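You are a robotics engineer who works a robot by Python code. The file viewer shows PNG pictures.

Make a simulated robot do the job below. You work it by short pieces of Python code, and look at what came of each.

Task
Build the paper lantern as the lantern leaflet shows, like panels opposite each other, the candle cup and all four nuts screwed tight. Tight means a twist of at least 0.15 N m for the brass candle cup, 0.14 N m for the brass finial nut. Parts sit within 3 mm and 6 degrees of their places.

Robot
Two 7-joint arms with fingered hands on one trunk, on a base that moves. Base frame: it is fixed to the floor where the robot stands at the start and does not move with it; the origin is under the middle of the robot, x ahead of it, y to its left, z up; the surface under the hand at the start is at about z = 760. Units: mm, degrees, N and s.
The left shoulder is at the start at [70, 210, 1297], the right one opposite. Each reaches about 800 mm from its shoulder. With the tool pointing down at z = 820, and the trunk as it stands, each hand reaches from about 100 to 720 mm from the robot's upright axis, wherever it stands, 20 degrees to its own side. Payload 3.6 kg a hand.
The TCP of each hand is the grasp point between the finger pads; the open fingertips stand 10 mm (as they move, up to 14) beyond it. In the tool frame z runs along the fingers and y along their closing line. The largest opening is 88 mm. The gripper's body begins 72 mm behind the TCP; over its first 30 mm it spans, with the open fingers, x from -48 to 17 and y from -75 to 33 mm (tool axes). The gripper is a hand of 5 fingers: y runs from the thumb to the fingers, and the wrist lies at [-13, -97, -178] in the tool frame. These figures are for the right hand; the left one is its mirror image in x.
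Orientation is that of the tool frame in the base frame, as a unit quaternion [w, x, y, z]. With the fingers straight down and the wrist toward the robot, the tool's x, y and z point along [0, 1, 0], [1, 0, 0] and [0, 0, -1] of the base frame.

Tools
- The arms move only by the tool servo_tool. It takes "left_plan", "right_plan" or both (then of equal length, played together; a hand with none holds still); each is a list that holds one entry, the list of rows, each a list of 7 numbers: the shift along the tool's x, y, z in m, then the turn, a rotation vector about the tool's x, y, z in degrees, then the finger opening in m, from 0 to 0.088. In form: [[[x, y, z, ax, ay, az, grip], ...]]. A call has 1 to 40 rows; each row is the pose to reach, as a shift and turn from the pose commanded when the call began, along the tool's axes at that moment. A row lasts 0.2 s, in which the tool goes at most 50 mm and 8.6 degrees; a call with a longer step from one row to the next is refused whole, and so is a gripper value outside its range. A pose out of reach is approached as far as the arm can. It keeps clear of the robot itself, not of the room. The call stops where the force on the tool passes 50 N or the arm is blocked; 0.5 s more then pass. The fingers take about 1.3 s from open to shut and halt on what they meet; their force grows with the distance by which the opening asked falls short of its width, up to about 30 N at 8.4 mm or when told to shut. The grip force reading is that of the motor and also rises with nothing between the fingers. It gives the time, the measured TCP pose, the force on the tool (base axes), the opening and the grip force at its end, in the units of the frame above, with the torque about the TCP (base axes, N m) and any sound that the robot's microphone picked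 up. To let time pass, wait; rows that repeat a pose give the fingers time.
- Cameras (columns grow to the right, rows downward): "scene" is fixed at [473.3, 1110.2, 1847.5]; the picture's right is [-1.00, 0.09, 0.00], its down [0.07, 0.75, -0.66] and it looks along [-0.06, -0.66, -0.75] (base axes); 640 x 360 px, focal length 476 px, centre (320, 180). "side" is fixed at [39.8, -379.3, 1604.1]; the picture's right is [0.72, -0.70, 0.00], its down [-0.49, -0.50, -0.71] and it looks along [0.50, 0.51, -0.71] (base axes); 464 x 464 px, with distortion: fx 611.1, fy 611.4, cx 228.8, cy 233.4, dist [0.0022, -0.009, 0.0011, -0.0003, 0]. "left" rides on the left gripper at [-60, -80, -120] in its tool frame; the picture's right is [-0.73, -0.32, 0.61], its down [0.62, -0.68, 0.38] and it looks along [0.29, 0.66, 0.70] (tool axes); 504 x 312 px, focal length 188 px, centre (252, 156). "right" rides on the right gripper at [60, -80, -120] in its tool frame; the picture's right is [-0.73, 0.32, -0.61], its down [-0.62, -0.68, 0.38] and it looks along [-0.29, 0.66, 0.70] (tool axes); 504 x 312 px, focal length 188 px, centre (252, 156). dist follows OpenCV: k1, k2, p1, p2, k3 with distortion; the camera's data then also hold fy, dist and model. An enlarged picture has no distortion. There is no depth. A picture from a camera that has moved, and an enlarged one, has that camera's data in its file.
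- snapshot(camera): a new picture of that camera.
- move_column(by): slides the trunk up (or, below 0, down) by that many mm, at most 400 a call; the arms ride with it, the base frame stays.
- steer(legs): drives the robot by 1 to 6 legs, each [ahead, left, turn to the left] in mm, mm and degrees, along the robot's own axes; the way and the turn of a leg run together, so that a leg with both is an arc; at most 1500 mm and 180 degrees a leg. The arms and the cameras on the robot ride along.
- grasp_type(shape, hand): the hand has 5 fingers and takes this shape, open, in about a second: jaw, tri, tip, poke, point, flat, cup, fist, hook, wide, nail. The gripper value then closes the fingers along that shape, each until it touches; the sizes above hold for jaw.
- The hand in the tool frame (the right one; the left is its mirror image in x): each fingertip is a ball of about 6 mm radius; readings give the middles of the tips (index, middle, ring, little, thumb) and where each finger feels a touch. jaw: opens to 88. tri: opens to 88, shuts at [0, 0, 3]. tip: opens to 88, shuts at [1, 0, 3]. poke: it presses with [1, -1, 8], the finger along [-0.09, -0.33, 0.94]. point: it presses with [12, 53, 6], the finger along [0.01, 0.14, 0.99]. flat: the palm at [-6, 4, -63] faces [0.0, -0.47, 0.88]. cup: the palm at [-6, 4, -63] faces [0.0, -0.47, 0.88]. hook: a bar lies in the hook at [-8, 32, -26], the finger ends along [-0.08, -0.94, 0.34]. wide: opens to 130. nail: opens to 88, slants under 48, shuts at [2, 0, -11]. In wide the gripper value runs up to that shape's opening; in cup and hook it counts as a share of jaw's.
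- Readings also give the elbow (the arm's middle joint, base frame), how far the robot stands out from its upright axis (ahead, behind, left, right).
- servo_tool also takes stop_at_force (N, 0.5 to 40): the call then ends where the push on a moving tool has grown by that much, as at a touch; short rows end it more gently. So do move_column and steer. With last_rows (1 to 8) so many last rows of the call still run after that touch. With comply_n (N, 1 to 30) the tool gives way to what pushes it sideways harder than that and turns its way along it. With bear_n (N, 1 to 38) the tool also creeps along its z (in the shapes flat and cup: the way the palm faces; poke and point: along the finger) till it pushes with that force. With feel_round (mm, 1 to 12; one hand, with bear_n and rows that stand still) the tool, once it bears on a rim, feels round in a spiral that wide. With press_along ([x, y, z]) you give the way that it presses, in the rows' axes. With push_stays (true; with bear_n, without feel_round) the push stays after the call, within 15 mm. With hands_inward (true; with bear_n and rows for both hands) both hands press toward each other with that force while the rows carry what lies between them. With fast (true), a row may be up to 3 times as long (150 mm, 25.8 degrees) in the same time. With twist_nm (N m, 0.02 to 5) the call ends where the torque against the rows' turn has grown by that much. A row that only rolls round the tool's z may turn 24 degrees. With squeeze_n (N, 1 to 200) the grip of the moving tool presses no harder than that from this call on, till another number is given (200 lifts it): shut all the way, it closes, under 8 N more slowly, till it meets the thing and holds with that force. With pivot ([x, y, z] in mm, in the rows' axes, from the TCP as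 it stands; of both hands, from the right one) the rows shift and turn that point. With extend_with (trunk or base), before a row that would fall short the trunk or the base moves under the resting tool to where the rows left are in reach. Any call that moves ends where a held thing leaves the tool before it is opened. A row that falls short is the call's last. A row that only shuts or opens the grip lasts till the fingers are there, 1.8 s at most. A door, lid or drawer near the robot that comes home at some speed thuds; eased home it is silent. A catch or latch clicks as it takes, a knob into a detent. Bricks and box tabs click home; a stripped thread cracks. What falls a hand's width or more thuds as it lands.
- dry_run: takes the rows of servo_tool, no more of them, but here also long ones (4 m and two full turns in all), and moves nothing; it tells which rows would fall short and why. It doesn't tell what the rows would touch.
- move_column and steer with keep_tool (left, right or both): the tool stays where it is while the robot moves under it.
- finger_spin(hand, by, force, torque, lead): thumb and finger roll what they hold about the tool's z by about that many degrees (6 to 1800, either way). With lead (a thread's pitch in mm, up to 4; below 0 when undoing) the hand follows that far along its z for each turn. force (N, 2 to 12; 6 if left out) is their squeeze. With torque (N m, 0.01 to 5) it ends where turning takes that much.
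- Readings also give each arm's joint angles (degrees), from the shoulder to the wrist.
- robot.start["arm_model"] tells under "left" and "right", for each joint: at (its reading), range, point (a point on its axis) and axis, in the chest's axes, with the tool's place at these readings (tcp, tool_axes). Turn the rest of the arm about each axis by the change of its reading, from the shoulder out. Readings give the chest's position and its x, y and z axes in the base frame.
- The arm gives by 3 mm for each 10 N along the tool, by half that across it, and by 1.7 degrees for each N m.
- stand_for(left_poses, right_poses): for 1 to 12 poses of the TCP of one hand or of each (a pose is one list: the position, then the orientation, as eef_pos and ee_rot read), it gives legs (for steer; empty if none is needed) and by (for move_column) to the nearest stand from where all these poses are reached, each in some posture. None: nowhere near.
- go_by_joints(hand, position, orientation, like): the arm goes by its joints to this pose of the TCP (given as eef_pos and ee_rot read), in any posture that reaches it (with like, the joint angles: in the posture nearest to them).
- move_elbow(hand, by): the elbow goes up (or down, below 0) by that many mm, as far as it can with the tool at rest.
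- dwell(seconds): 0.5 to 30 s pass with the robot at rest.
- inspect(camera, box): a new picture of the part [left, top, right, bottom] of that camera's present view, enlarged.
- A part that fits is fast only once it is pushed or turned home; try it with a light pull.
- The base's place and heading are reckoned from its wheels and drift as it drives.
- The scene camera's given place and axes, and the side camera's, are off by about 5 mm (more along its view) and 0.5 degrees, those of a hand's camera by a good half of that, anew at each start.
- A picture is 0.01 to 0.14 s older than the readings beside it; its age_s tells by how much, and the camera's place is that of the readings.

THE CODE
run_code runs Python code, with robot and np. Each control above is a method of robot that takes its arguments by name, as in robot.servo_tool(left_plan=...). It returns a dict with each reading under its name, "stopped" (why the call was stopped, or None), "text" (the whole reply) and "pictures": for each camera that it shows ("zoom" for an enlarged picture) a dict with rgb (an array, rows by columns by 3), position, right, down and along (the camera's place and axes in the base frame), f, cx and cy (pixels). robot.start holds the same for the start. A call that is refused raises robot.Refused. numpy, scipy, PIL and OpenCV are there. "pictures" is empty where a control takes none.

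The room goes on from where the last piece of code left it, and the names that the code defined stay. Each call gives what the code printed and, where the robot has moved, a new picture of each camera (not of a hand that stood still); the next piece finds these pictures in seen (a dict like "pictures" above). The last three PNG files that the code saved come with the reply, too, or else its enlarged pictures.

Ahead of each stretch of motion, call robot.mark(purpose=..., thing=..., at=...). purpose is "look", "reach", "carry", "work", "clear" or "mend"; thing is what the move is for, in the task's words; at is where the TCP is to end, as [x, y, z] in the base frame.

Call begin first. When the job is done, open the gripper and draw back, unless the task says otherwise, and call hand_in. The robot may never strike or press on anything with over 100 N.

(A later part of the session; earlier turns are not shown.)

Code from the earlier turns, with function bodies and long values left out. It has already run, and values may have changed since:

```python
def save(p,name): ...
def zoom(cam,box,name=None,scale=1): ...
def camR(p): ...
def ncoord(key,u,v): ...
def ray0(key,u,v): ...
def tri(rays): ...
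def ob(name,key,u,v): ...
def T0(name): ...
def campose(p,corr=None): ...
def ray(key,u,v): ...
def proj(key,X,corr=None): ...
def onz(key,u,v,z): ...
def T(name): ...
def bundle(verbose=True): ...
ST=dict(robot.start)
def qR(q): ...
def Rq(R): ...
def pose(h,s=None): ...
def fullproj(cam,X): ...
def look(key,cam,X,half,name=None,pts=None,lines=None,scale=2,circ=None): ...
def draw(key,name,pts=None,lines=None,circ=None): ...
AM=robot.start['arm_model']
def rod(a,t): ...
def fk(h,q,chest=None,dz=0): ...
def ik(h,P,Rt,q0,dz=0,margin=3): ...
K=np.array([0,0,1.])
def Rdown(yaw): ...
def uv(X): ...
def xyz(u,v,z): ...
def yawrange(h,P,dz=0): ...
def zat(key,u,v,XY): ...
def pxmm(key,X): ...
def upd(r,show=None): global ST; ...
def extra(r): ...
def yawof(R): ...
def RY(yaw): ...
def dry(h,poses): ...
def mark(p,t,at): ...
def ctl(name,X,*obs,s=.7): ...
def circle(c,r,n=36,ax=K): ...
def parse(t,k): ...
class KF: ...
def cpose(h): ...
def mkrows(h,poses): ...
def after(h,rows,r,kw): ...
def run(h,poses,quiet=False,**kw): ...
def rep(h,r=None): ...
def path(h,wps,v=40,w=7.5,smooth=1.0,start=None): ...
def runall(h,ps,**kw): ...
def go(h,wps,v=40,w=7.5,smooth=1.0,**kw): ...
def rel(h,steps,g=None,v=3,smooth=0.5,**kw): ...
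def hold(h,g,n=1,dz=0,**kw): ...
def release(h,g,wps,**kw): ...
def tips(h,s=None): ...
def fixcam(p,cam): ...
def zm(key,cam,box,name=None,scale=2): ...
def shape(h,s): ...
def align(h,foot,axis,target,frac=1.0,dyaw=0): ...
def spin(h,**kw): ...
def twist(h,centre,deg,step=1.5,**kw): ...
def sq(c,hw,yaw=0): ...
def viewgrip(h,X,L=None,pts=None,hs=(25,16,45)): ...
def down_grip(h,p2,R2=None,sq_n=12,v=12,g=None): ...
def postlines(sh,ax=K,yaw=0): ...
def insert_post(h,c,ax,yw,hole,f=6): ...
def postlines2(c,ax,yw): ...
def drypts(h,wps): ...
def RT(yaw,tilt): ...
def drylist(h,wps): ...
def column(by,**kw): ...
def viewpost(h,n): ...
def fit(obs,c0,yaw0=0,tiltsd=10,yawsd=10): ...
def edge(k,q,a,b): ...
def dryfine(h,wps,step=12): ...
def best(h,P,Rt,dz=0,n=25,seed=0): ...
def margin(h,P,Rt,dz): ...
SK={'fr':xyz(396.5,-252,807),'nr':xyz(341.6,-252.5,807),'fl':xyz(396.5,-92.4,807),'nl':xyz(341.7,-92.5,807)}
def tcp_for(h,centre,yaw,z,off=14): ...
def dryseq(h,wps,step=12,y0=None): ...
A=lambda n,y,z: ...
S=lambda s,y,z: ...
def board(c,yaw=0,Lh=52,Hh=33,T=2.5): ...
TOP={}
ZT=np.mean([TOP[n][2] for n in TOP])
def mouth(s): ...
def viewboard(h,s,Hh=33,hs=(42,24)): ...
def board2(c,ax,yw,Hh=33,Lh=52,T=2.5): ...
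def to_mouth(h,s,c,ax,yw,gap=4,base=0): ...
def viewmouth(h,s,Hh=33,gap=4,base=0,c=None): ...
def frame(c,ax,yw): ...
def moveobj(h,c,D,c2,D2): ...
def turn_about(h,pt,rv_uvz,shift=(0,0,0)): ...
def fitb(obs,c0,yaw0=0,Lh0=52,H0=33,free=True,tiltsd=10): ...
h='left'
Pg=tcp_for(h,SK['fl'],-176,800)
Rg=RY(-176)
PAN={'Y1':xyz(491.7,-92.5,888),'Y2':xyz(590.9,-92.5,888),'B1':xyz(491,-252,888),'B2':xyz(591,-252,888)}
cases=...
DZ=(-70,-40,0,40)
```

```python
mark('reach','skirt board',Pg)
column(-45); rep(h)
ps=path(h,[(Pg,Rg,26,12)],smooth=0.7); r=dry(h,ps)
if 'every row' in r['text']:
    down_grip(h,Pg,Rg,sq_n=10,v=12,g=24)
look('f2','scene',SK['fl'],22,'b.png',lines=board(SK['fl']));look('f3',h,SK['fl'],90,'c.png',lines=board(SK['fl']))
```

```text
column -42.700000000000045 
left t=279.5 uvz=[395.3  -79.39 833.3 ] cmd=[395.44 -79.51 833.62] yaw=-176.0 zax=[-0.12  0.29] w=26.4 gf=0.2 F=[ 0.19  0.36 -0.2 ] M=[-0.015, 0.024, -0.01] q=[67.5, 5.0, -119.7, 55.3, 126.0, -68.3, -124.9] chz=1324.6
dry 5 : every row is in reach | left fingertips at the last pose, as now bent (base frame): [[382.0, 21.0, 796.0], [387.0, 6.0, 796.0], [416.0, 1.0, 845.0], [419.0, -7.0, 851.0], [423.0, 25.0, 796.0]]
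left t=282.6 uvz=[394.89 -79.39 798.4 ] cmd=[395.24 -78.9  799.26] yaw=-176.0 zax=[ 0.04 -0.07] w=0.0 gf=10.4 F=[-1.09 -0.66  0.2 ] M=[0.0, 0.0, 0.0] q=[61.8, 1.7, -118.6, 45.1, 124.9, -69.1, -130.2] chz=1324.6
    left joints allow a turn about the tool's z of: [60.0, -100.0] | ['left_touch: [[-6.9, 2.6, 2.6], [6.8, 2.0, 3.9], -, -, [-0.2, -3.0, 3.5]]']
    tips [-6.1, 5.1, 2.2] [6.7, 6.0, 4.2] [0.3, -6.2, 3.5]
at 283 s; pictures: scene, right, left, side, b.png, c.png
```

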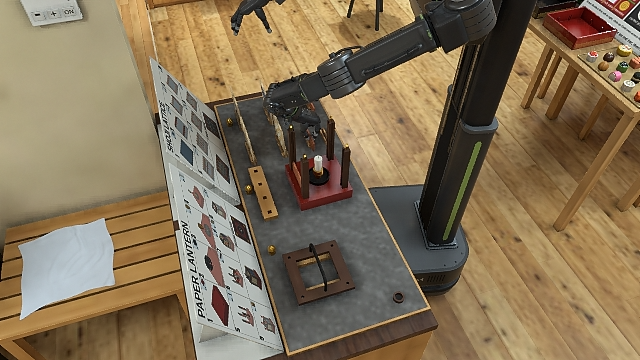

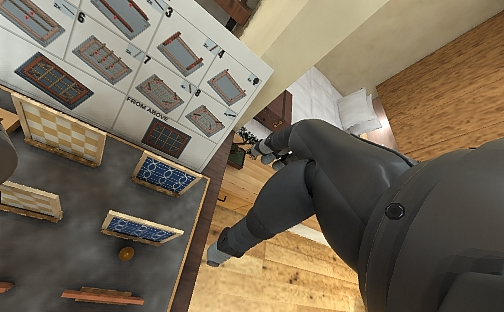

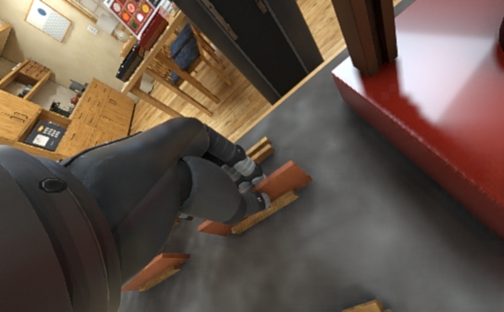

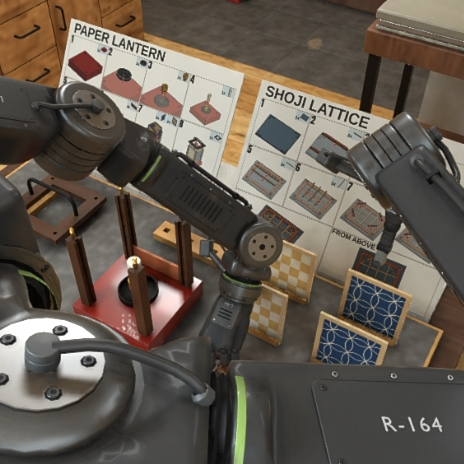

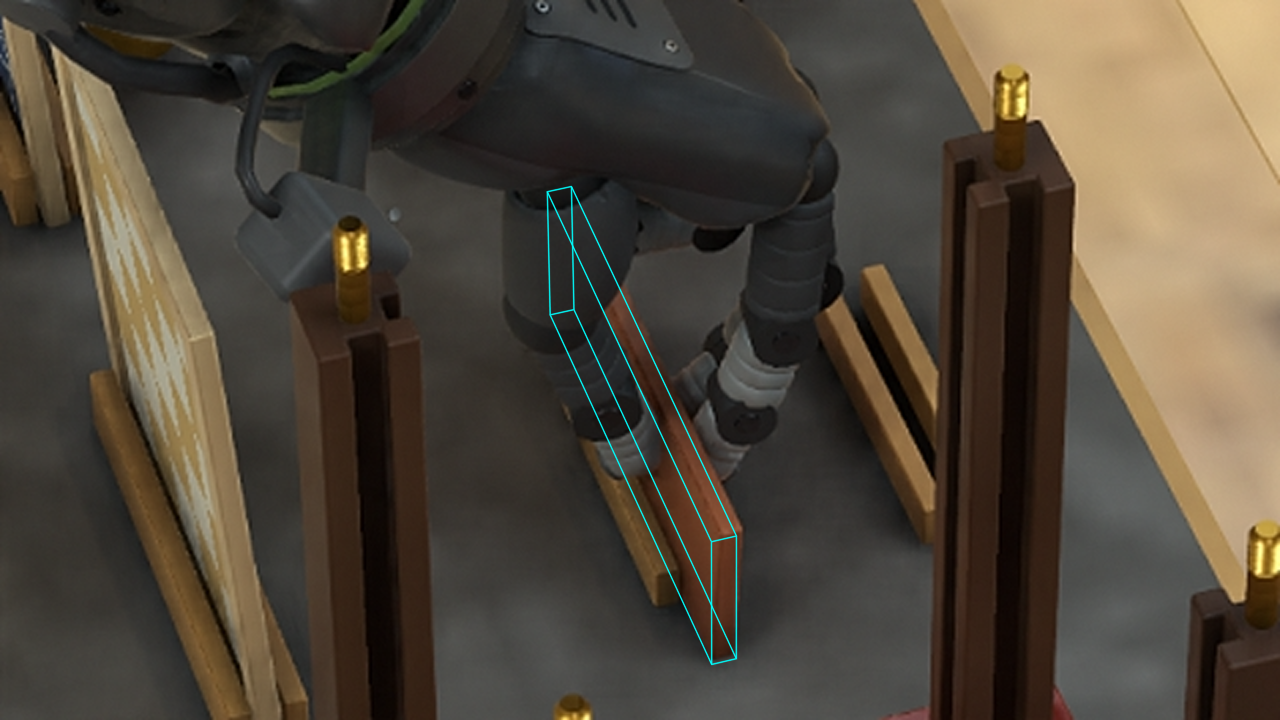

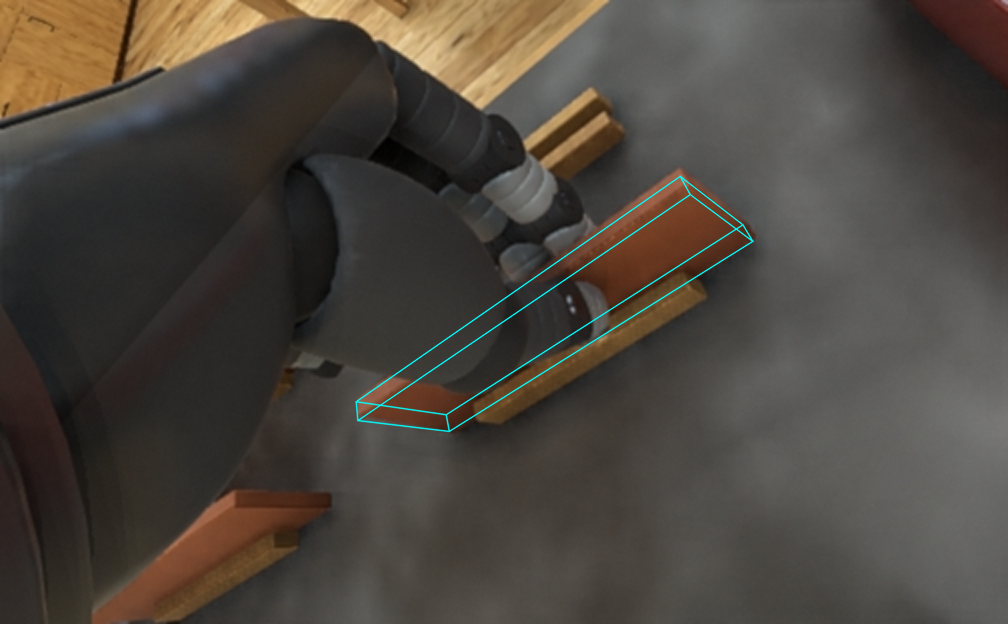

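```python
p,R=cpose(h); m=mouth('L'); print(uv(m[0]),m[1:])
yw=-90+m[1]+9
Pl=tcp_for(h,m[0],-90+m[1],1012)
wps=[(p+[0,0,25],None,0,10),(np.r_[p[:2],900],None,0,35),(np.r_[(p+xyz(0,10,0))[:2],1024],RY(-150),0),(np.r_[Pl[:2],1024],RY(yw),0),(Pl,None,0,10)]
ps=path(h,wps,w=7.5); r=dry(h,ps)
if 'every row' in r['text']:
    mark('carry','skirt board',Pl); run(h,ps)
X=m[0]+[0,0,30]
look('g1','side',X,60,'a.png',pts=list(TOP.values()));look('g2','scene',X,22,'b.png',pts=list(TOP.values()));look('g3',h,X,90,'c.png',pts=list(TOP.values()))
```

```text
[427.65 154.04 960.95] (np.float64(0.851982281522631), np.float64(115.6174150652566))
dry 21 : every row is in reach | left fingertips at the last pose, as now bent (base frame): [[360.0, 243.0, 1008.0], [374.0, 248.0, 1007.0], [381.0, 264.0, 1061.0], [389.0, 269.0, 1067.0], [362.0, 257.0, 1008.0]]
left t=287.9 uvz=[ 413.64  155.79 1010.2 ] cmd=[ 413.56  155.02 1010.83] yaw=-80.1 zax=[ 0.07 -0.15] w=0.0 gf=10.1 F=[-0.05 -0.61 -0.4 ] M=[-0.005, 0.022, 0.03] q=[101.2, 84.3, -128.5, 126.7, 95.8, -34.2, -35.7] chz=1313.8
    left joints allow a turn about the tool's z of: [190.0, -70.0] | ['left_touch: [[-6.6, 3.2, 3.7], [7.0, 2.4, 3.2], -, -, [0.6, -3.1, 2.9]]']
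at 288 s; pictures: scene, left, side, a.png, b.png, c.png
```

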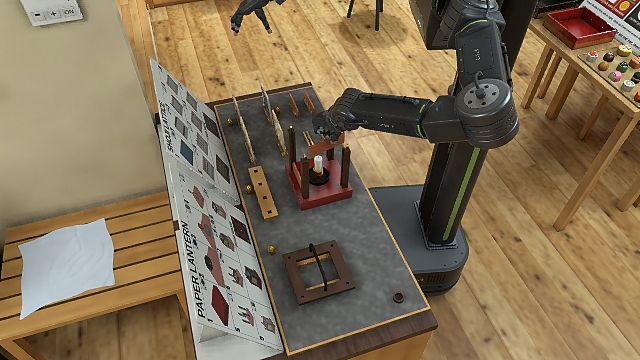

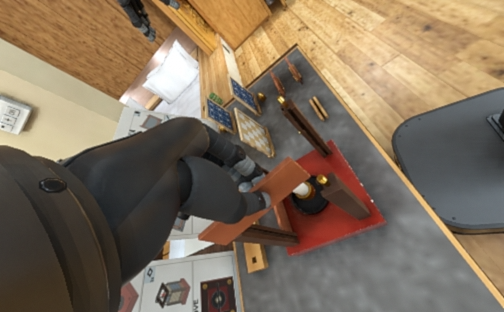

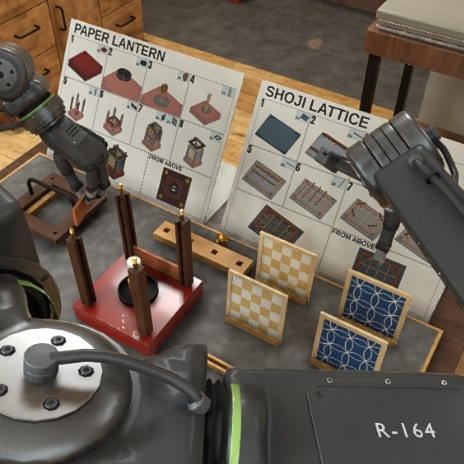

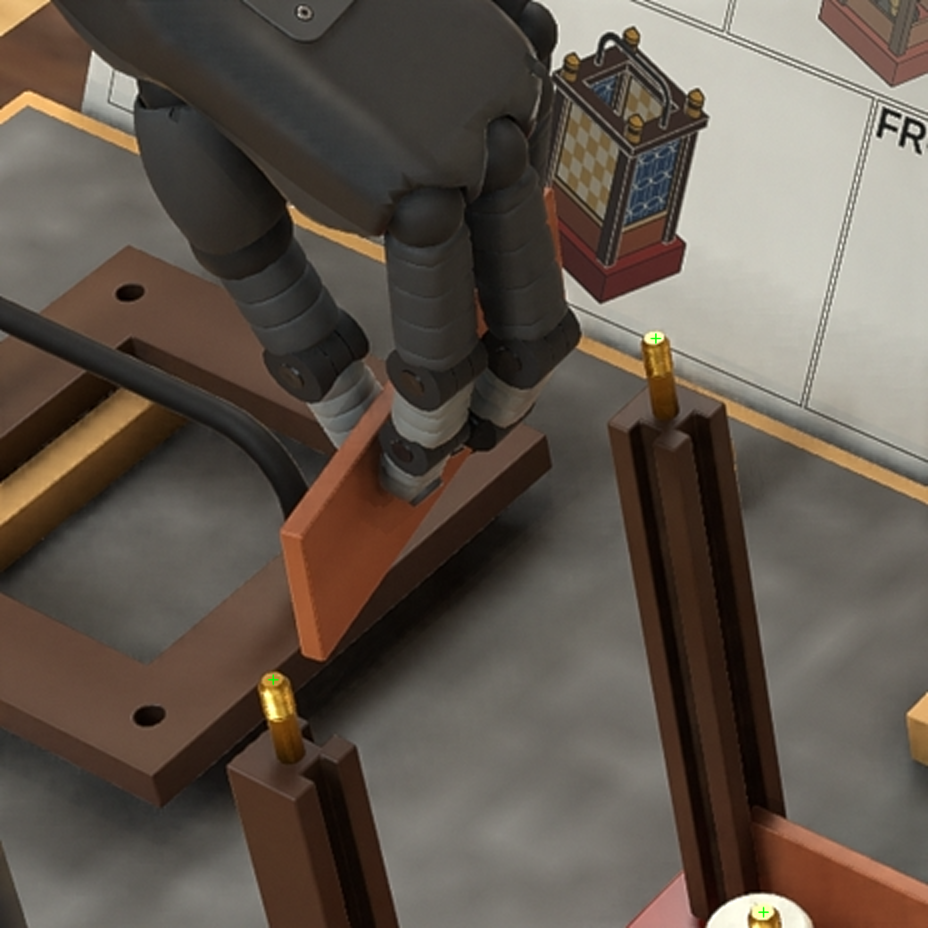

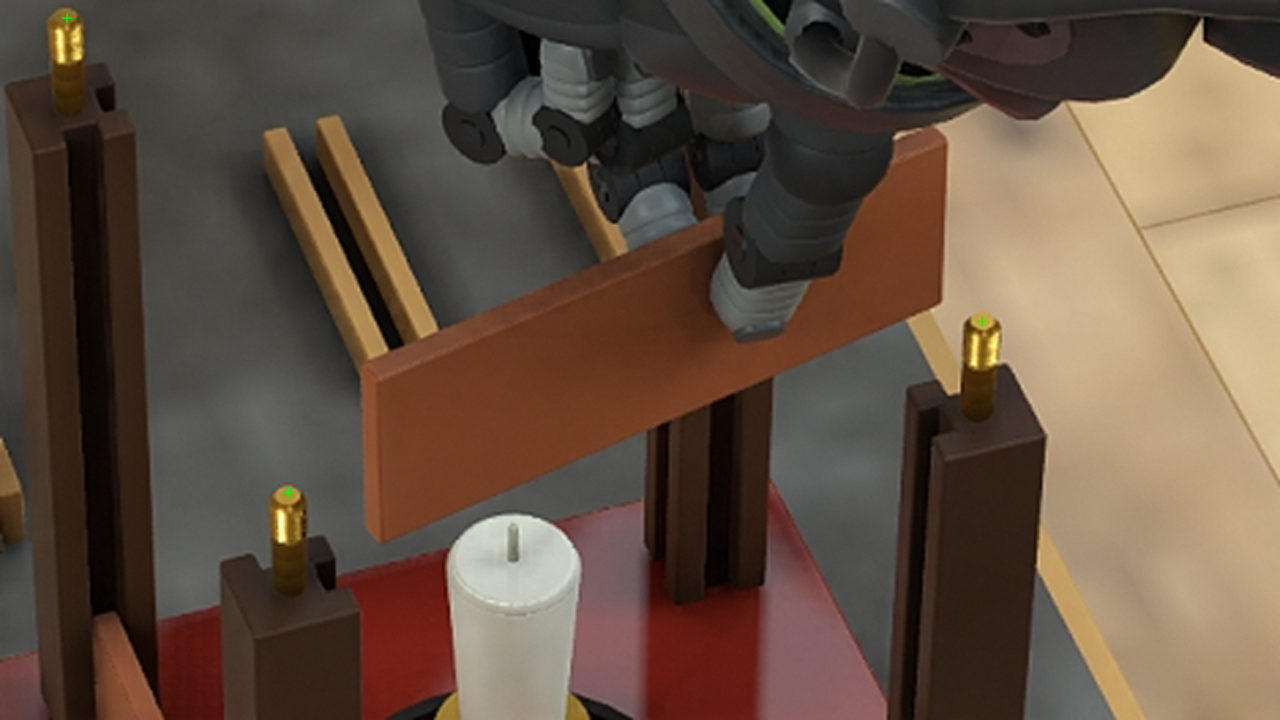

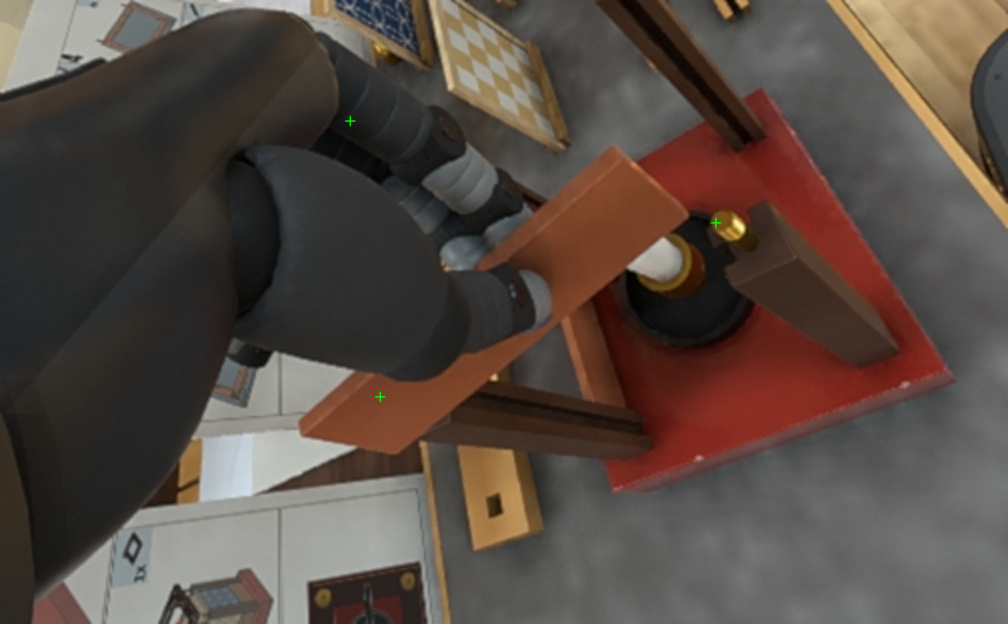

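```python
obs=[('g1',(281,530),(-1,-1,1)),('g1',(301,538),(1,-1,1)),('g1',(303,653),(-1,-1,0)),('g1',(323,661),(1,-1,0)),('g1',(470,452),(1,-1,0),(1,1,0)),('g1',(387,385),(-1,-1,1),(-1,1,1)),('g1',(559,255),(1,1,0),(1,1,1)),
('g2',(381,378),(-1,1,1)),('g2',(362,362),(1,1,1)),('g2',(384,541),(-1,1,0)),('g2',(367,527),(1,1,0)),('g2',(947,141),(-1,-1,1)),('g2',(933,126),(1,-1,1)),('g2',(941,301),(-1,-1,0))]
c,D=fitb(obs,m[0]+[0,0,25],yaw0=-85,Lh0=52.1,H0=32.8,free=False)
def bl(c,D,Hh=32.8,Lh=52.1):
    f=lambda z:[c+D@np.array([a*2.5,b*Lh,z]) for a,b in[(1,1),(1,-1),(-1,-1),(-1,1),(1,1)]]
    a=f(0);b=f(Hh); return [a,b]+[[x,y] for x,y in zip(a[:4],b[:4])]
draw('g3','c.png',lines=bl(c,D),pts=list(TOP.values()))
for n,a,b in(('NL',(274,680),(981,321)),('FL',(655,338),(288,494))):
    x,e=tri([ray('g1',*a),ray('g2',*b)]);print(n,uv(x),e,uv(TOP[n]))
```

```text
fit [426.74 160.72 985.42] lean [-0.55 -4.22] yaw -75.9 Lh,H [52.07 32.79] sd [0.12 0.19 0.15 0.35 0.17 0.14 0.05 0.05] res [0.5 0.5 0.3 0.5 0.2 0.5 0.2 0.4 0.1 0.4 0.3 0.4 0.5 0.4]
 ends [477.24 173.31 986.84] [376.24 148.13 984.01]
NL [369.93 153.03 980.76] [0.03, 0.03] [369.85 153.18 980.79]
FL [485.55 155.19 980.69] [0.02, 0.02] [485.45 154.9  980.75]
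at 288 s; pictures: c.png
```

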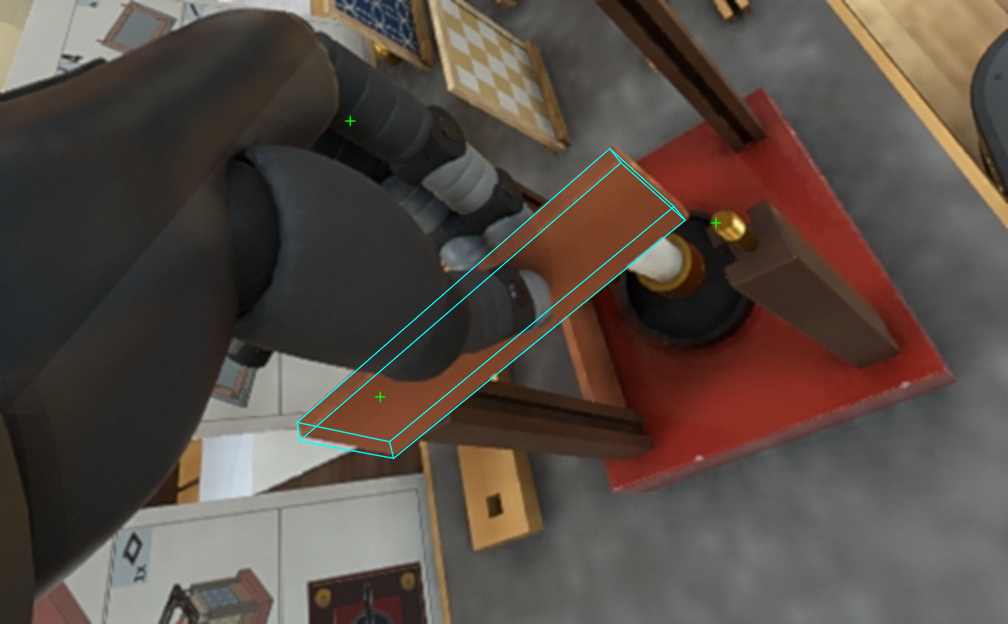

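```python
TOP['FL']=xyz(485.5,155.05,ZT);TOP['NL']=xyz(369.9,153.1,ZT)
def hover(h,s,c,D,base,gap=3,mk=True,thing='skirt board'):
    m=mouth(s); Dt=frame(None,K,m[1]+base); p2,R2=moveobj(h,c,D,m[0]+[0,0,gap],Dt); p,R=cpose(h)
    print('to',uv(p2),yawof(R2),np.degrees(uv(R2[:,2])[:2]))
    if mk: mark('carry',thing,p2)
    zmid=max(p2[2],p[2]-2)
    return go(h,[(np.r_[p2[:2],zmid],R2,0,5),(p2,None,0,6)],w=4,smooth=0.5)
hover(h,'L',c,D,-90)
m=mouth('L');X=m[0]+[0,0,14]
look('g1','side',X,45,'a.png',pts=list(TOP.values()));look('g2','scene',X,17,'b.png',pts=list(TOP.values()));look('g3',h,X,70,'c.png',pts=list(TOP.values()))
```

```text
to [414.24 153.3  989.83] -93.17768309480722 [-1.45 -4.15]
left t=290.0 uvz=[414.35 152.42 991.2 ] cmd=[414.23 152.98 990.33] yaw=-93.1 zax=[-1.39 -4.14] w=0.0 gf=10.3 F=[0.39 0.32 0.6 ] M=[0.0, 0.0, -0.03] q=[94.6, 79.4, -125.8, 117.9, 119.0, -36.1, -67.3] chz=1313.8
    left joints allow a turn about the tool's z of: [170.0, -20.0] | ['left_touch: [[-6.7, 3.3, 4.2], [6.9, 1.3, 2.3], -, -, [0.1, -3.1, 2.6]]']
at 290 s; pictures: scene, left, side, a.png, b.png, c.png
```

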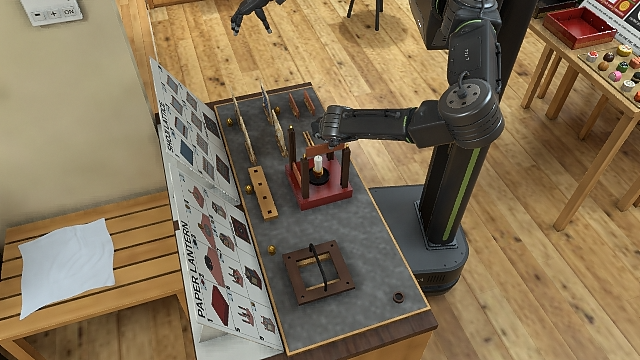

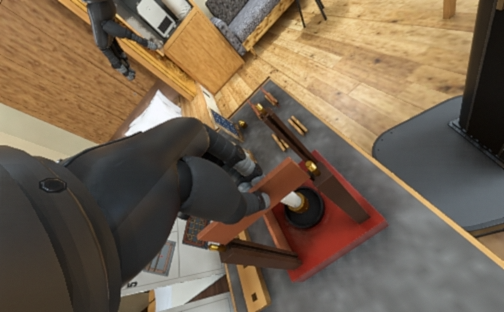

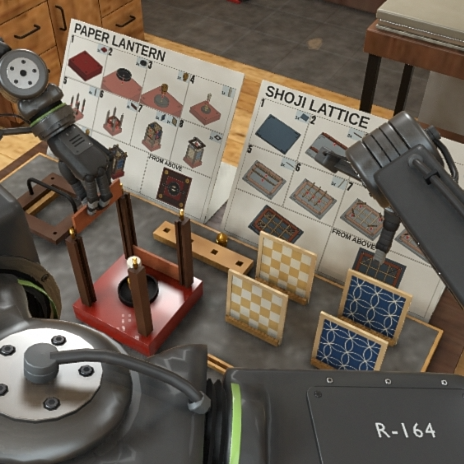

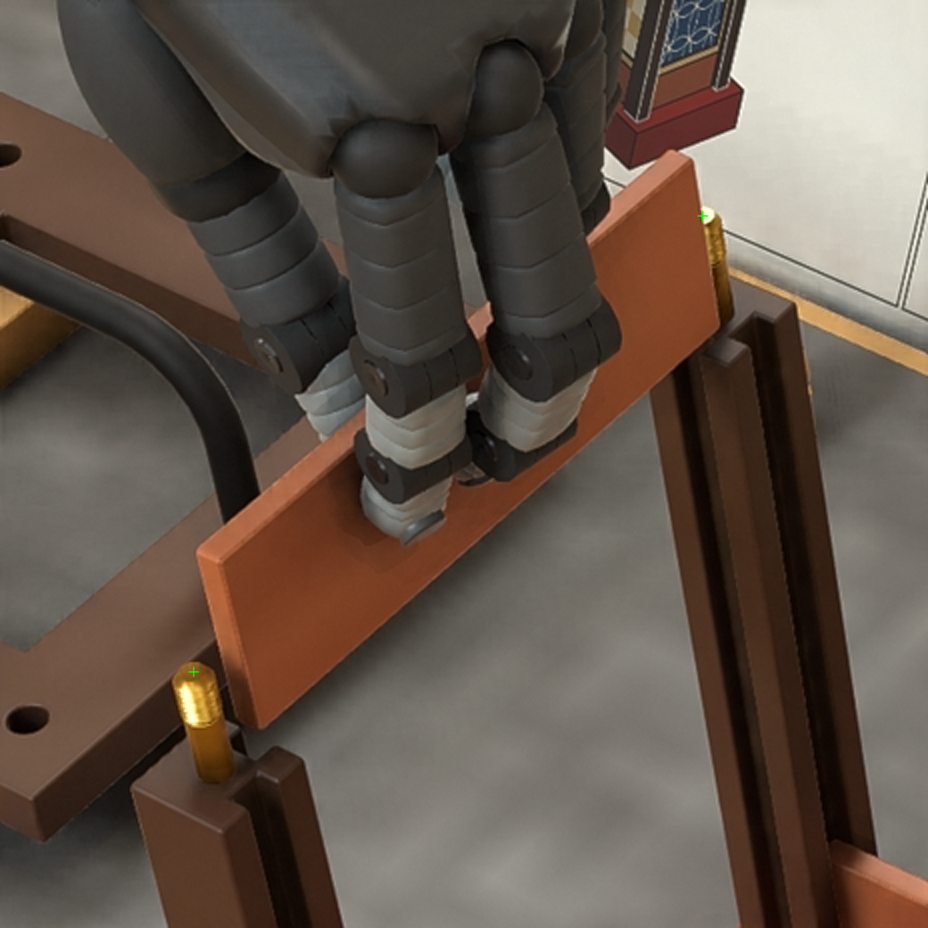

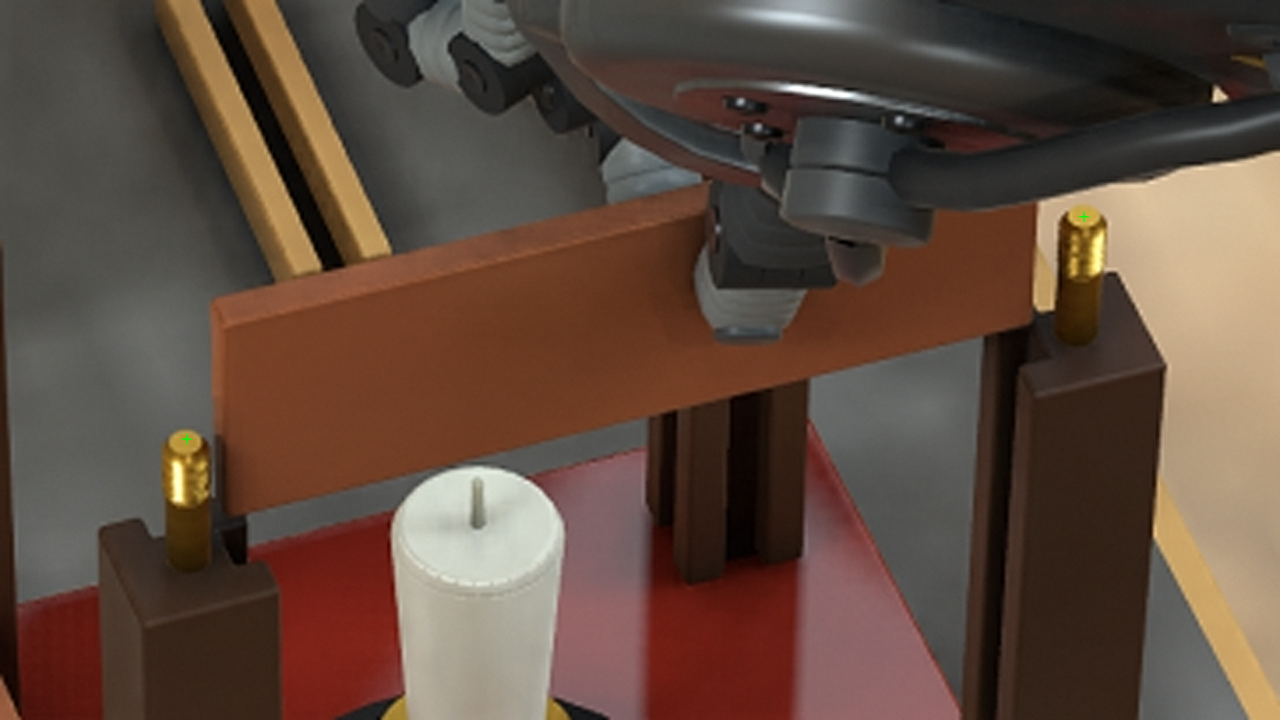

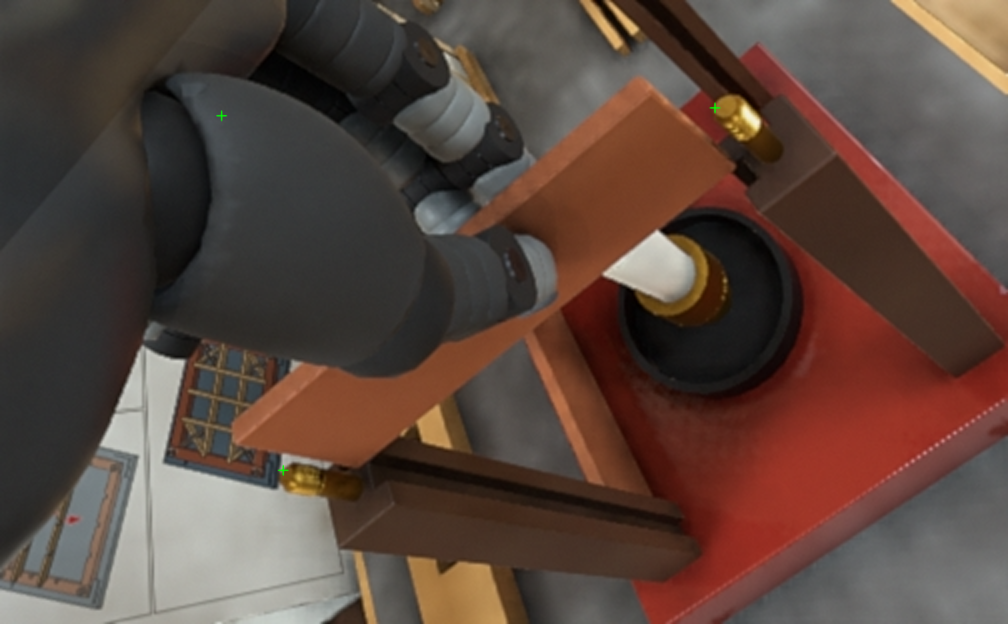

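```python
obs=[('g1',(196,551),(-1,-1,1)),('g1',(219,562),(1,-1,1)),('g1',(236,722),(-1,-1,0)),('g1',(261,731),(1,-1,0)),('g1',(671,148),(-1,1,1)),('g1',(693,158),(1,1,1)),('g1',(721,326),(1,1,0)),
('g2',(225,325),(-1,1,1)),('g2',(212,299),(1,1,1)),('g2',(229,516),(-1,1,0)),('g2',(1033,321),(-1,-1,0)),('g2',(1037,205),(-1,-1,0),(-1,-1,1)),('g2',(700,184),(1,1,1),(1,-1,1))]
c,D=fitb(obs,m[0]+[0,0,3],yaw0=-89,Lh0=52.1,H0=32.8,free=False)
print(uv(m[0]),m[1])
```

```text
fit [428.17 151.8  965.37] lean [0.32 0.63] yaw -89.9 Lh,H [52.09 32.8 ] sd [0.11 0.19 0.13 0.41 0.13 0.13 0.05 0.05] res [0.3 0.4 0.5 0.3 0.4 0.3 0.2 0.2 0.1 0.1 0.1 0.6 0.2]
 ends [480.25 151.93 965.07] [376.08 151.67 965.66]
[427.7  154.08 960.95] 0.9664028953123234
at 290 s; pictures: none, as the robot has not moved
```

```python
Dt=frame(None,K,m[1]-90); p2,R2=moveobj(h,c,D,m[0]+[0,0,2],Dt)
go(h,[(p2,R2,0,3)],w=2,smooth=0.5)
look('g1','side',X,45,'a.png',pts=list(TOP.values()));look('g2','scene',X,17,'b.png',pts=list(TOP.values()));look('g3',h,X,70,'c.png',pts=list(TOP.values()))
```

```text
left t=291.0 uvz=[413.4  155.24 988.6 ] cmd=[413.57 154.89 988.01] yaw=-92.4 zax=[-1.04 -3.57] w=0.0 gf=9.7 F=[-0.29  1.31 -0.9 ] M=[0.017, -0.015, -0.01] q=[94.4, 79.6, -126.1, 118.1, 117.9, -35.6, -66.4] chz=1313.8
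    left joints allow a turn about the tool's z of: [170.0, -20.0] | ['left_touch: [[-7.1, 1.7, 2.9], [6.6, 1.2, 2.8], -, -, [1.4, -2.6, 3.1]]']
at 291 s; pictures: scene, side, a.png, b.png, c.png
```

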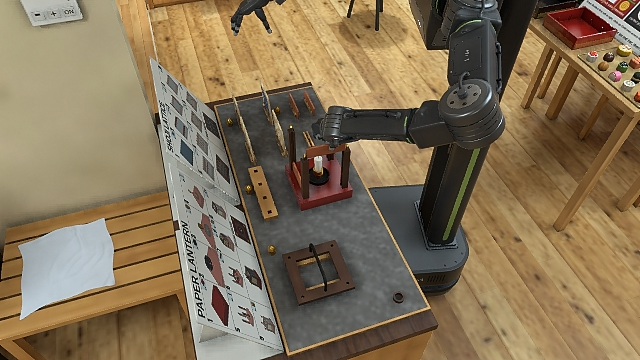

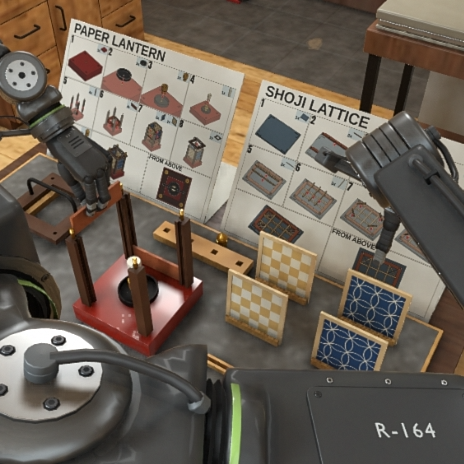

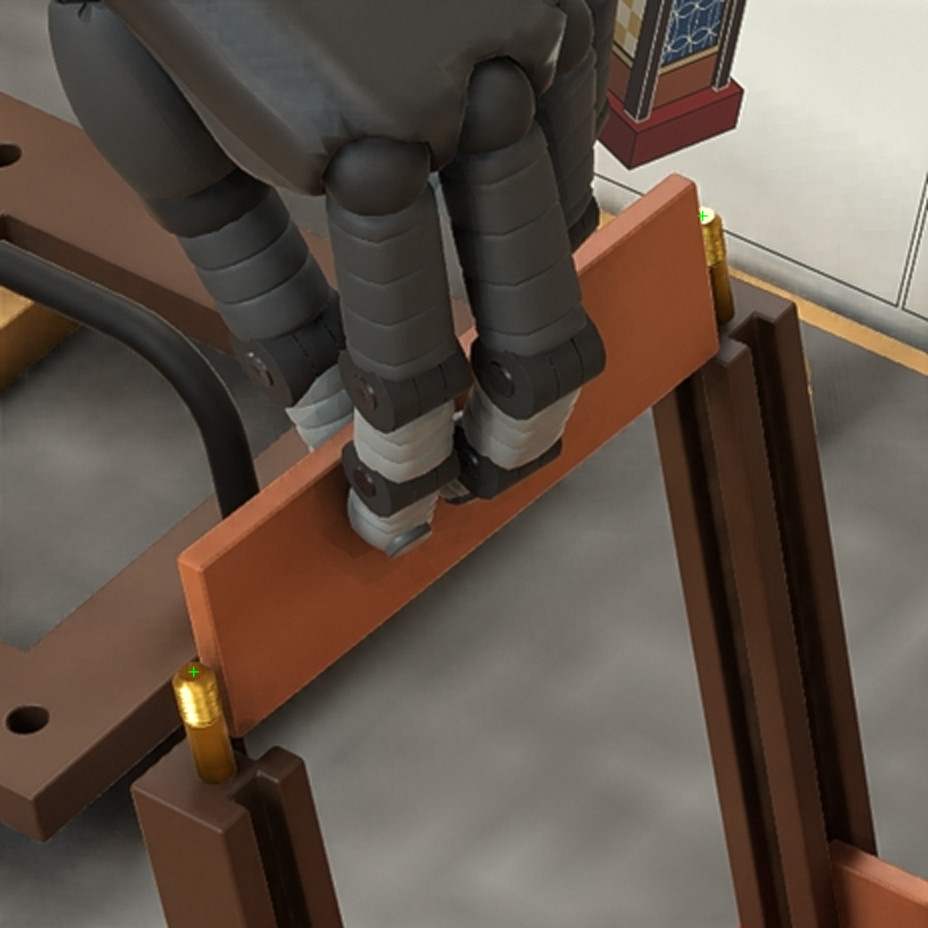

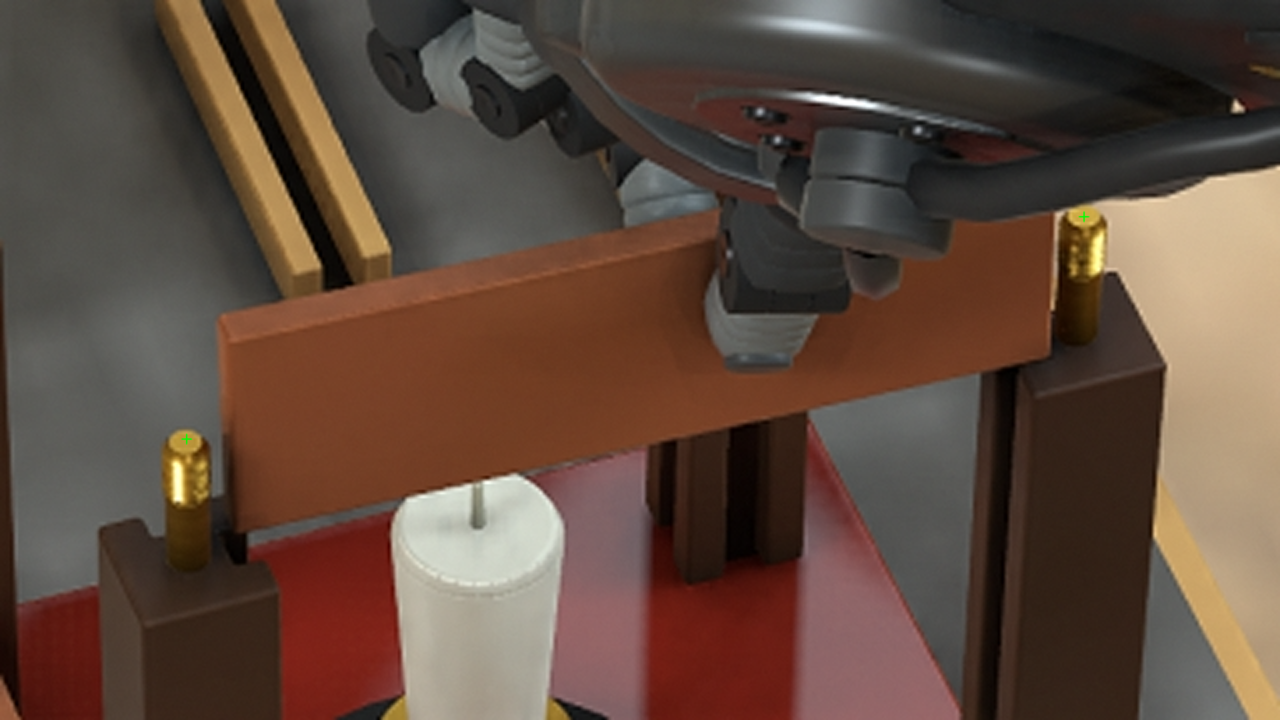

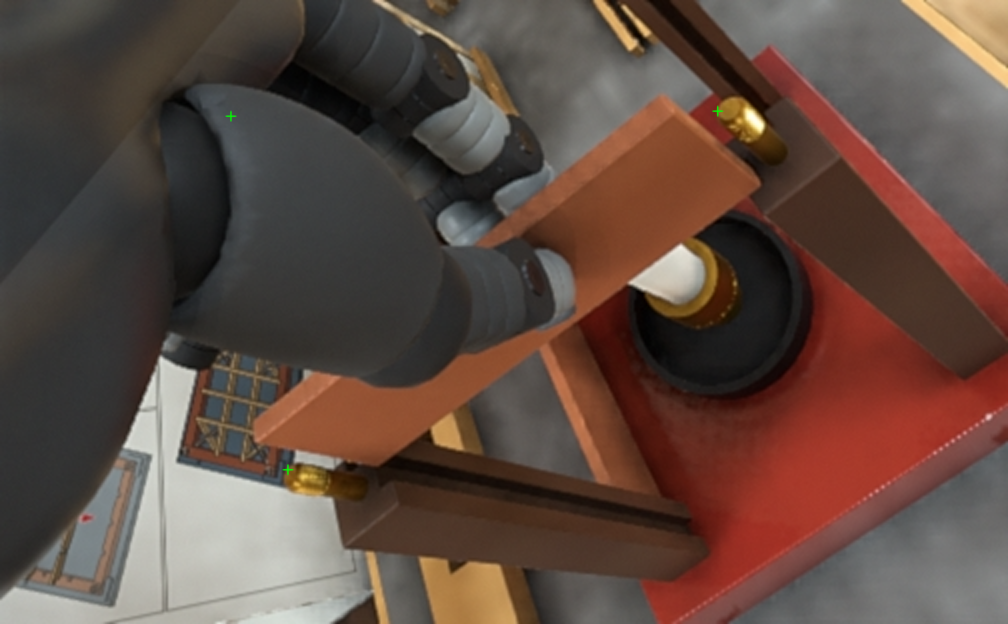

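```python
obs=[('g1',(178,558),(-1,-1,1)),('g1',(202,571),(1,-1,1)),('g1',(241,740),(1,-1,0)),('g1',(672,172),(-1,1,1)),('g1',(696,183),(1,1,1)),('g1',(720,351),(1,1,0)),
('g2',(231,341),(-1,1,1)),('g2',(218,315),(1,1,1)),('g2',(236,533),(-1,1,0)),('g2',(1050,356),(-1,-1,0)),('g2',(1053,220),(-1,-1,0),(-1,-1,1)),('g2',(715,209),(1,1,1),(1,-1,1))]
c,D=fitb(obs,m[0]+[0,0,3],yaw0=-89,Lh0=52.1,H0=32.8,free=False)
print(uv(m[0]),m[1], ST['left_fingertips'])
```

```text
fit [427.05 153.49 962.19] lean [ 0.91 -0.05] yaw -92.1 Lh,H [52.06 32.8 ] sd [0.12 0.21 0.13 0.44 0.14 0.14 0.05 0.05] res [0.2 0.2 0.  0.1 0.2 0.4 0.3 0.  0.2 0.1 0.5 0.2]
 ends [479.07 151.62 961.36] [375.03 155.36 963.01]
[427.7  154.08 960.95] 0.9664028953123234 [[-7.1, 5.5, 3.6], [7.4, 6.5, 3.4], [21.8, -4.4, -55.6], [31.5, -3.8, -58.6], [1.5, -6.9, 2.6]]
at 291 s; pictures: none, as the robot has not moved
```

```python
Dt=frame(None,K,m[1]-90); p2,R2=moveobj(h,c,D,m[0]+[0,0,2.5],Dt)
go(h,[(p2,R2,0,2)],w=1.5,smooth=0.5,squeeze_n=18)
print(ST['left_fingertips'])
look('g1','side',X,45,'a.png',pts=list(TOP.values()));look('g2','scene',X,17,'b.png',pts=list(TOP.values()));look('g3',h,X,70,'c.png',pts=list(TOP.values()))
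```

```text
left t=292.4 uvz=[413.66 156.3  989.5 ] cmd=[413.74 155.08 989.14] yaw=-89.4 zax=[ 0.06 -3.61] w=0.0 gf=18.1 F=[ 0.27 -0.17 -0.2 ] M=[-0.022, -0.005, 0.01] q=[94.6, 81.4, -125.5, 120.3, 113.4, -33.9, -60.8] chz=1310.6
    left joints allow a turn about the tool's z of: [180.0, -20.0] | ['left_touch: [[-7.2, -0.8, 1.6], [6.9, 2.6, 4.2], -, -, [1.2, -3.8, 2.9]]']
[[-9.2, 1.7, 1.6], [5.8, 5.9, 3.9], [21.8, -4.4, -55.6], [31.5, -3.8, -58.6], [1.6, -7.4, 2.7]]
at 292 s; pictures: scene, left, side, a.png, b.png, c.png
```

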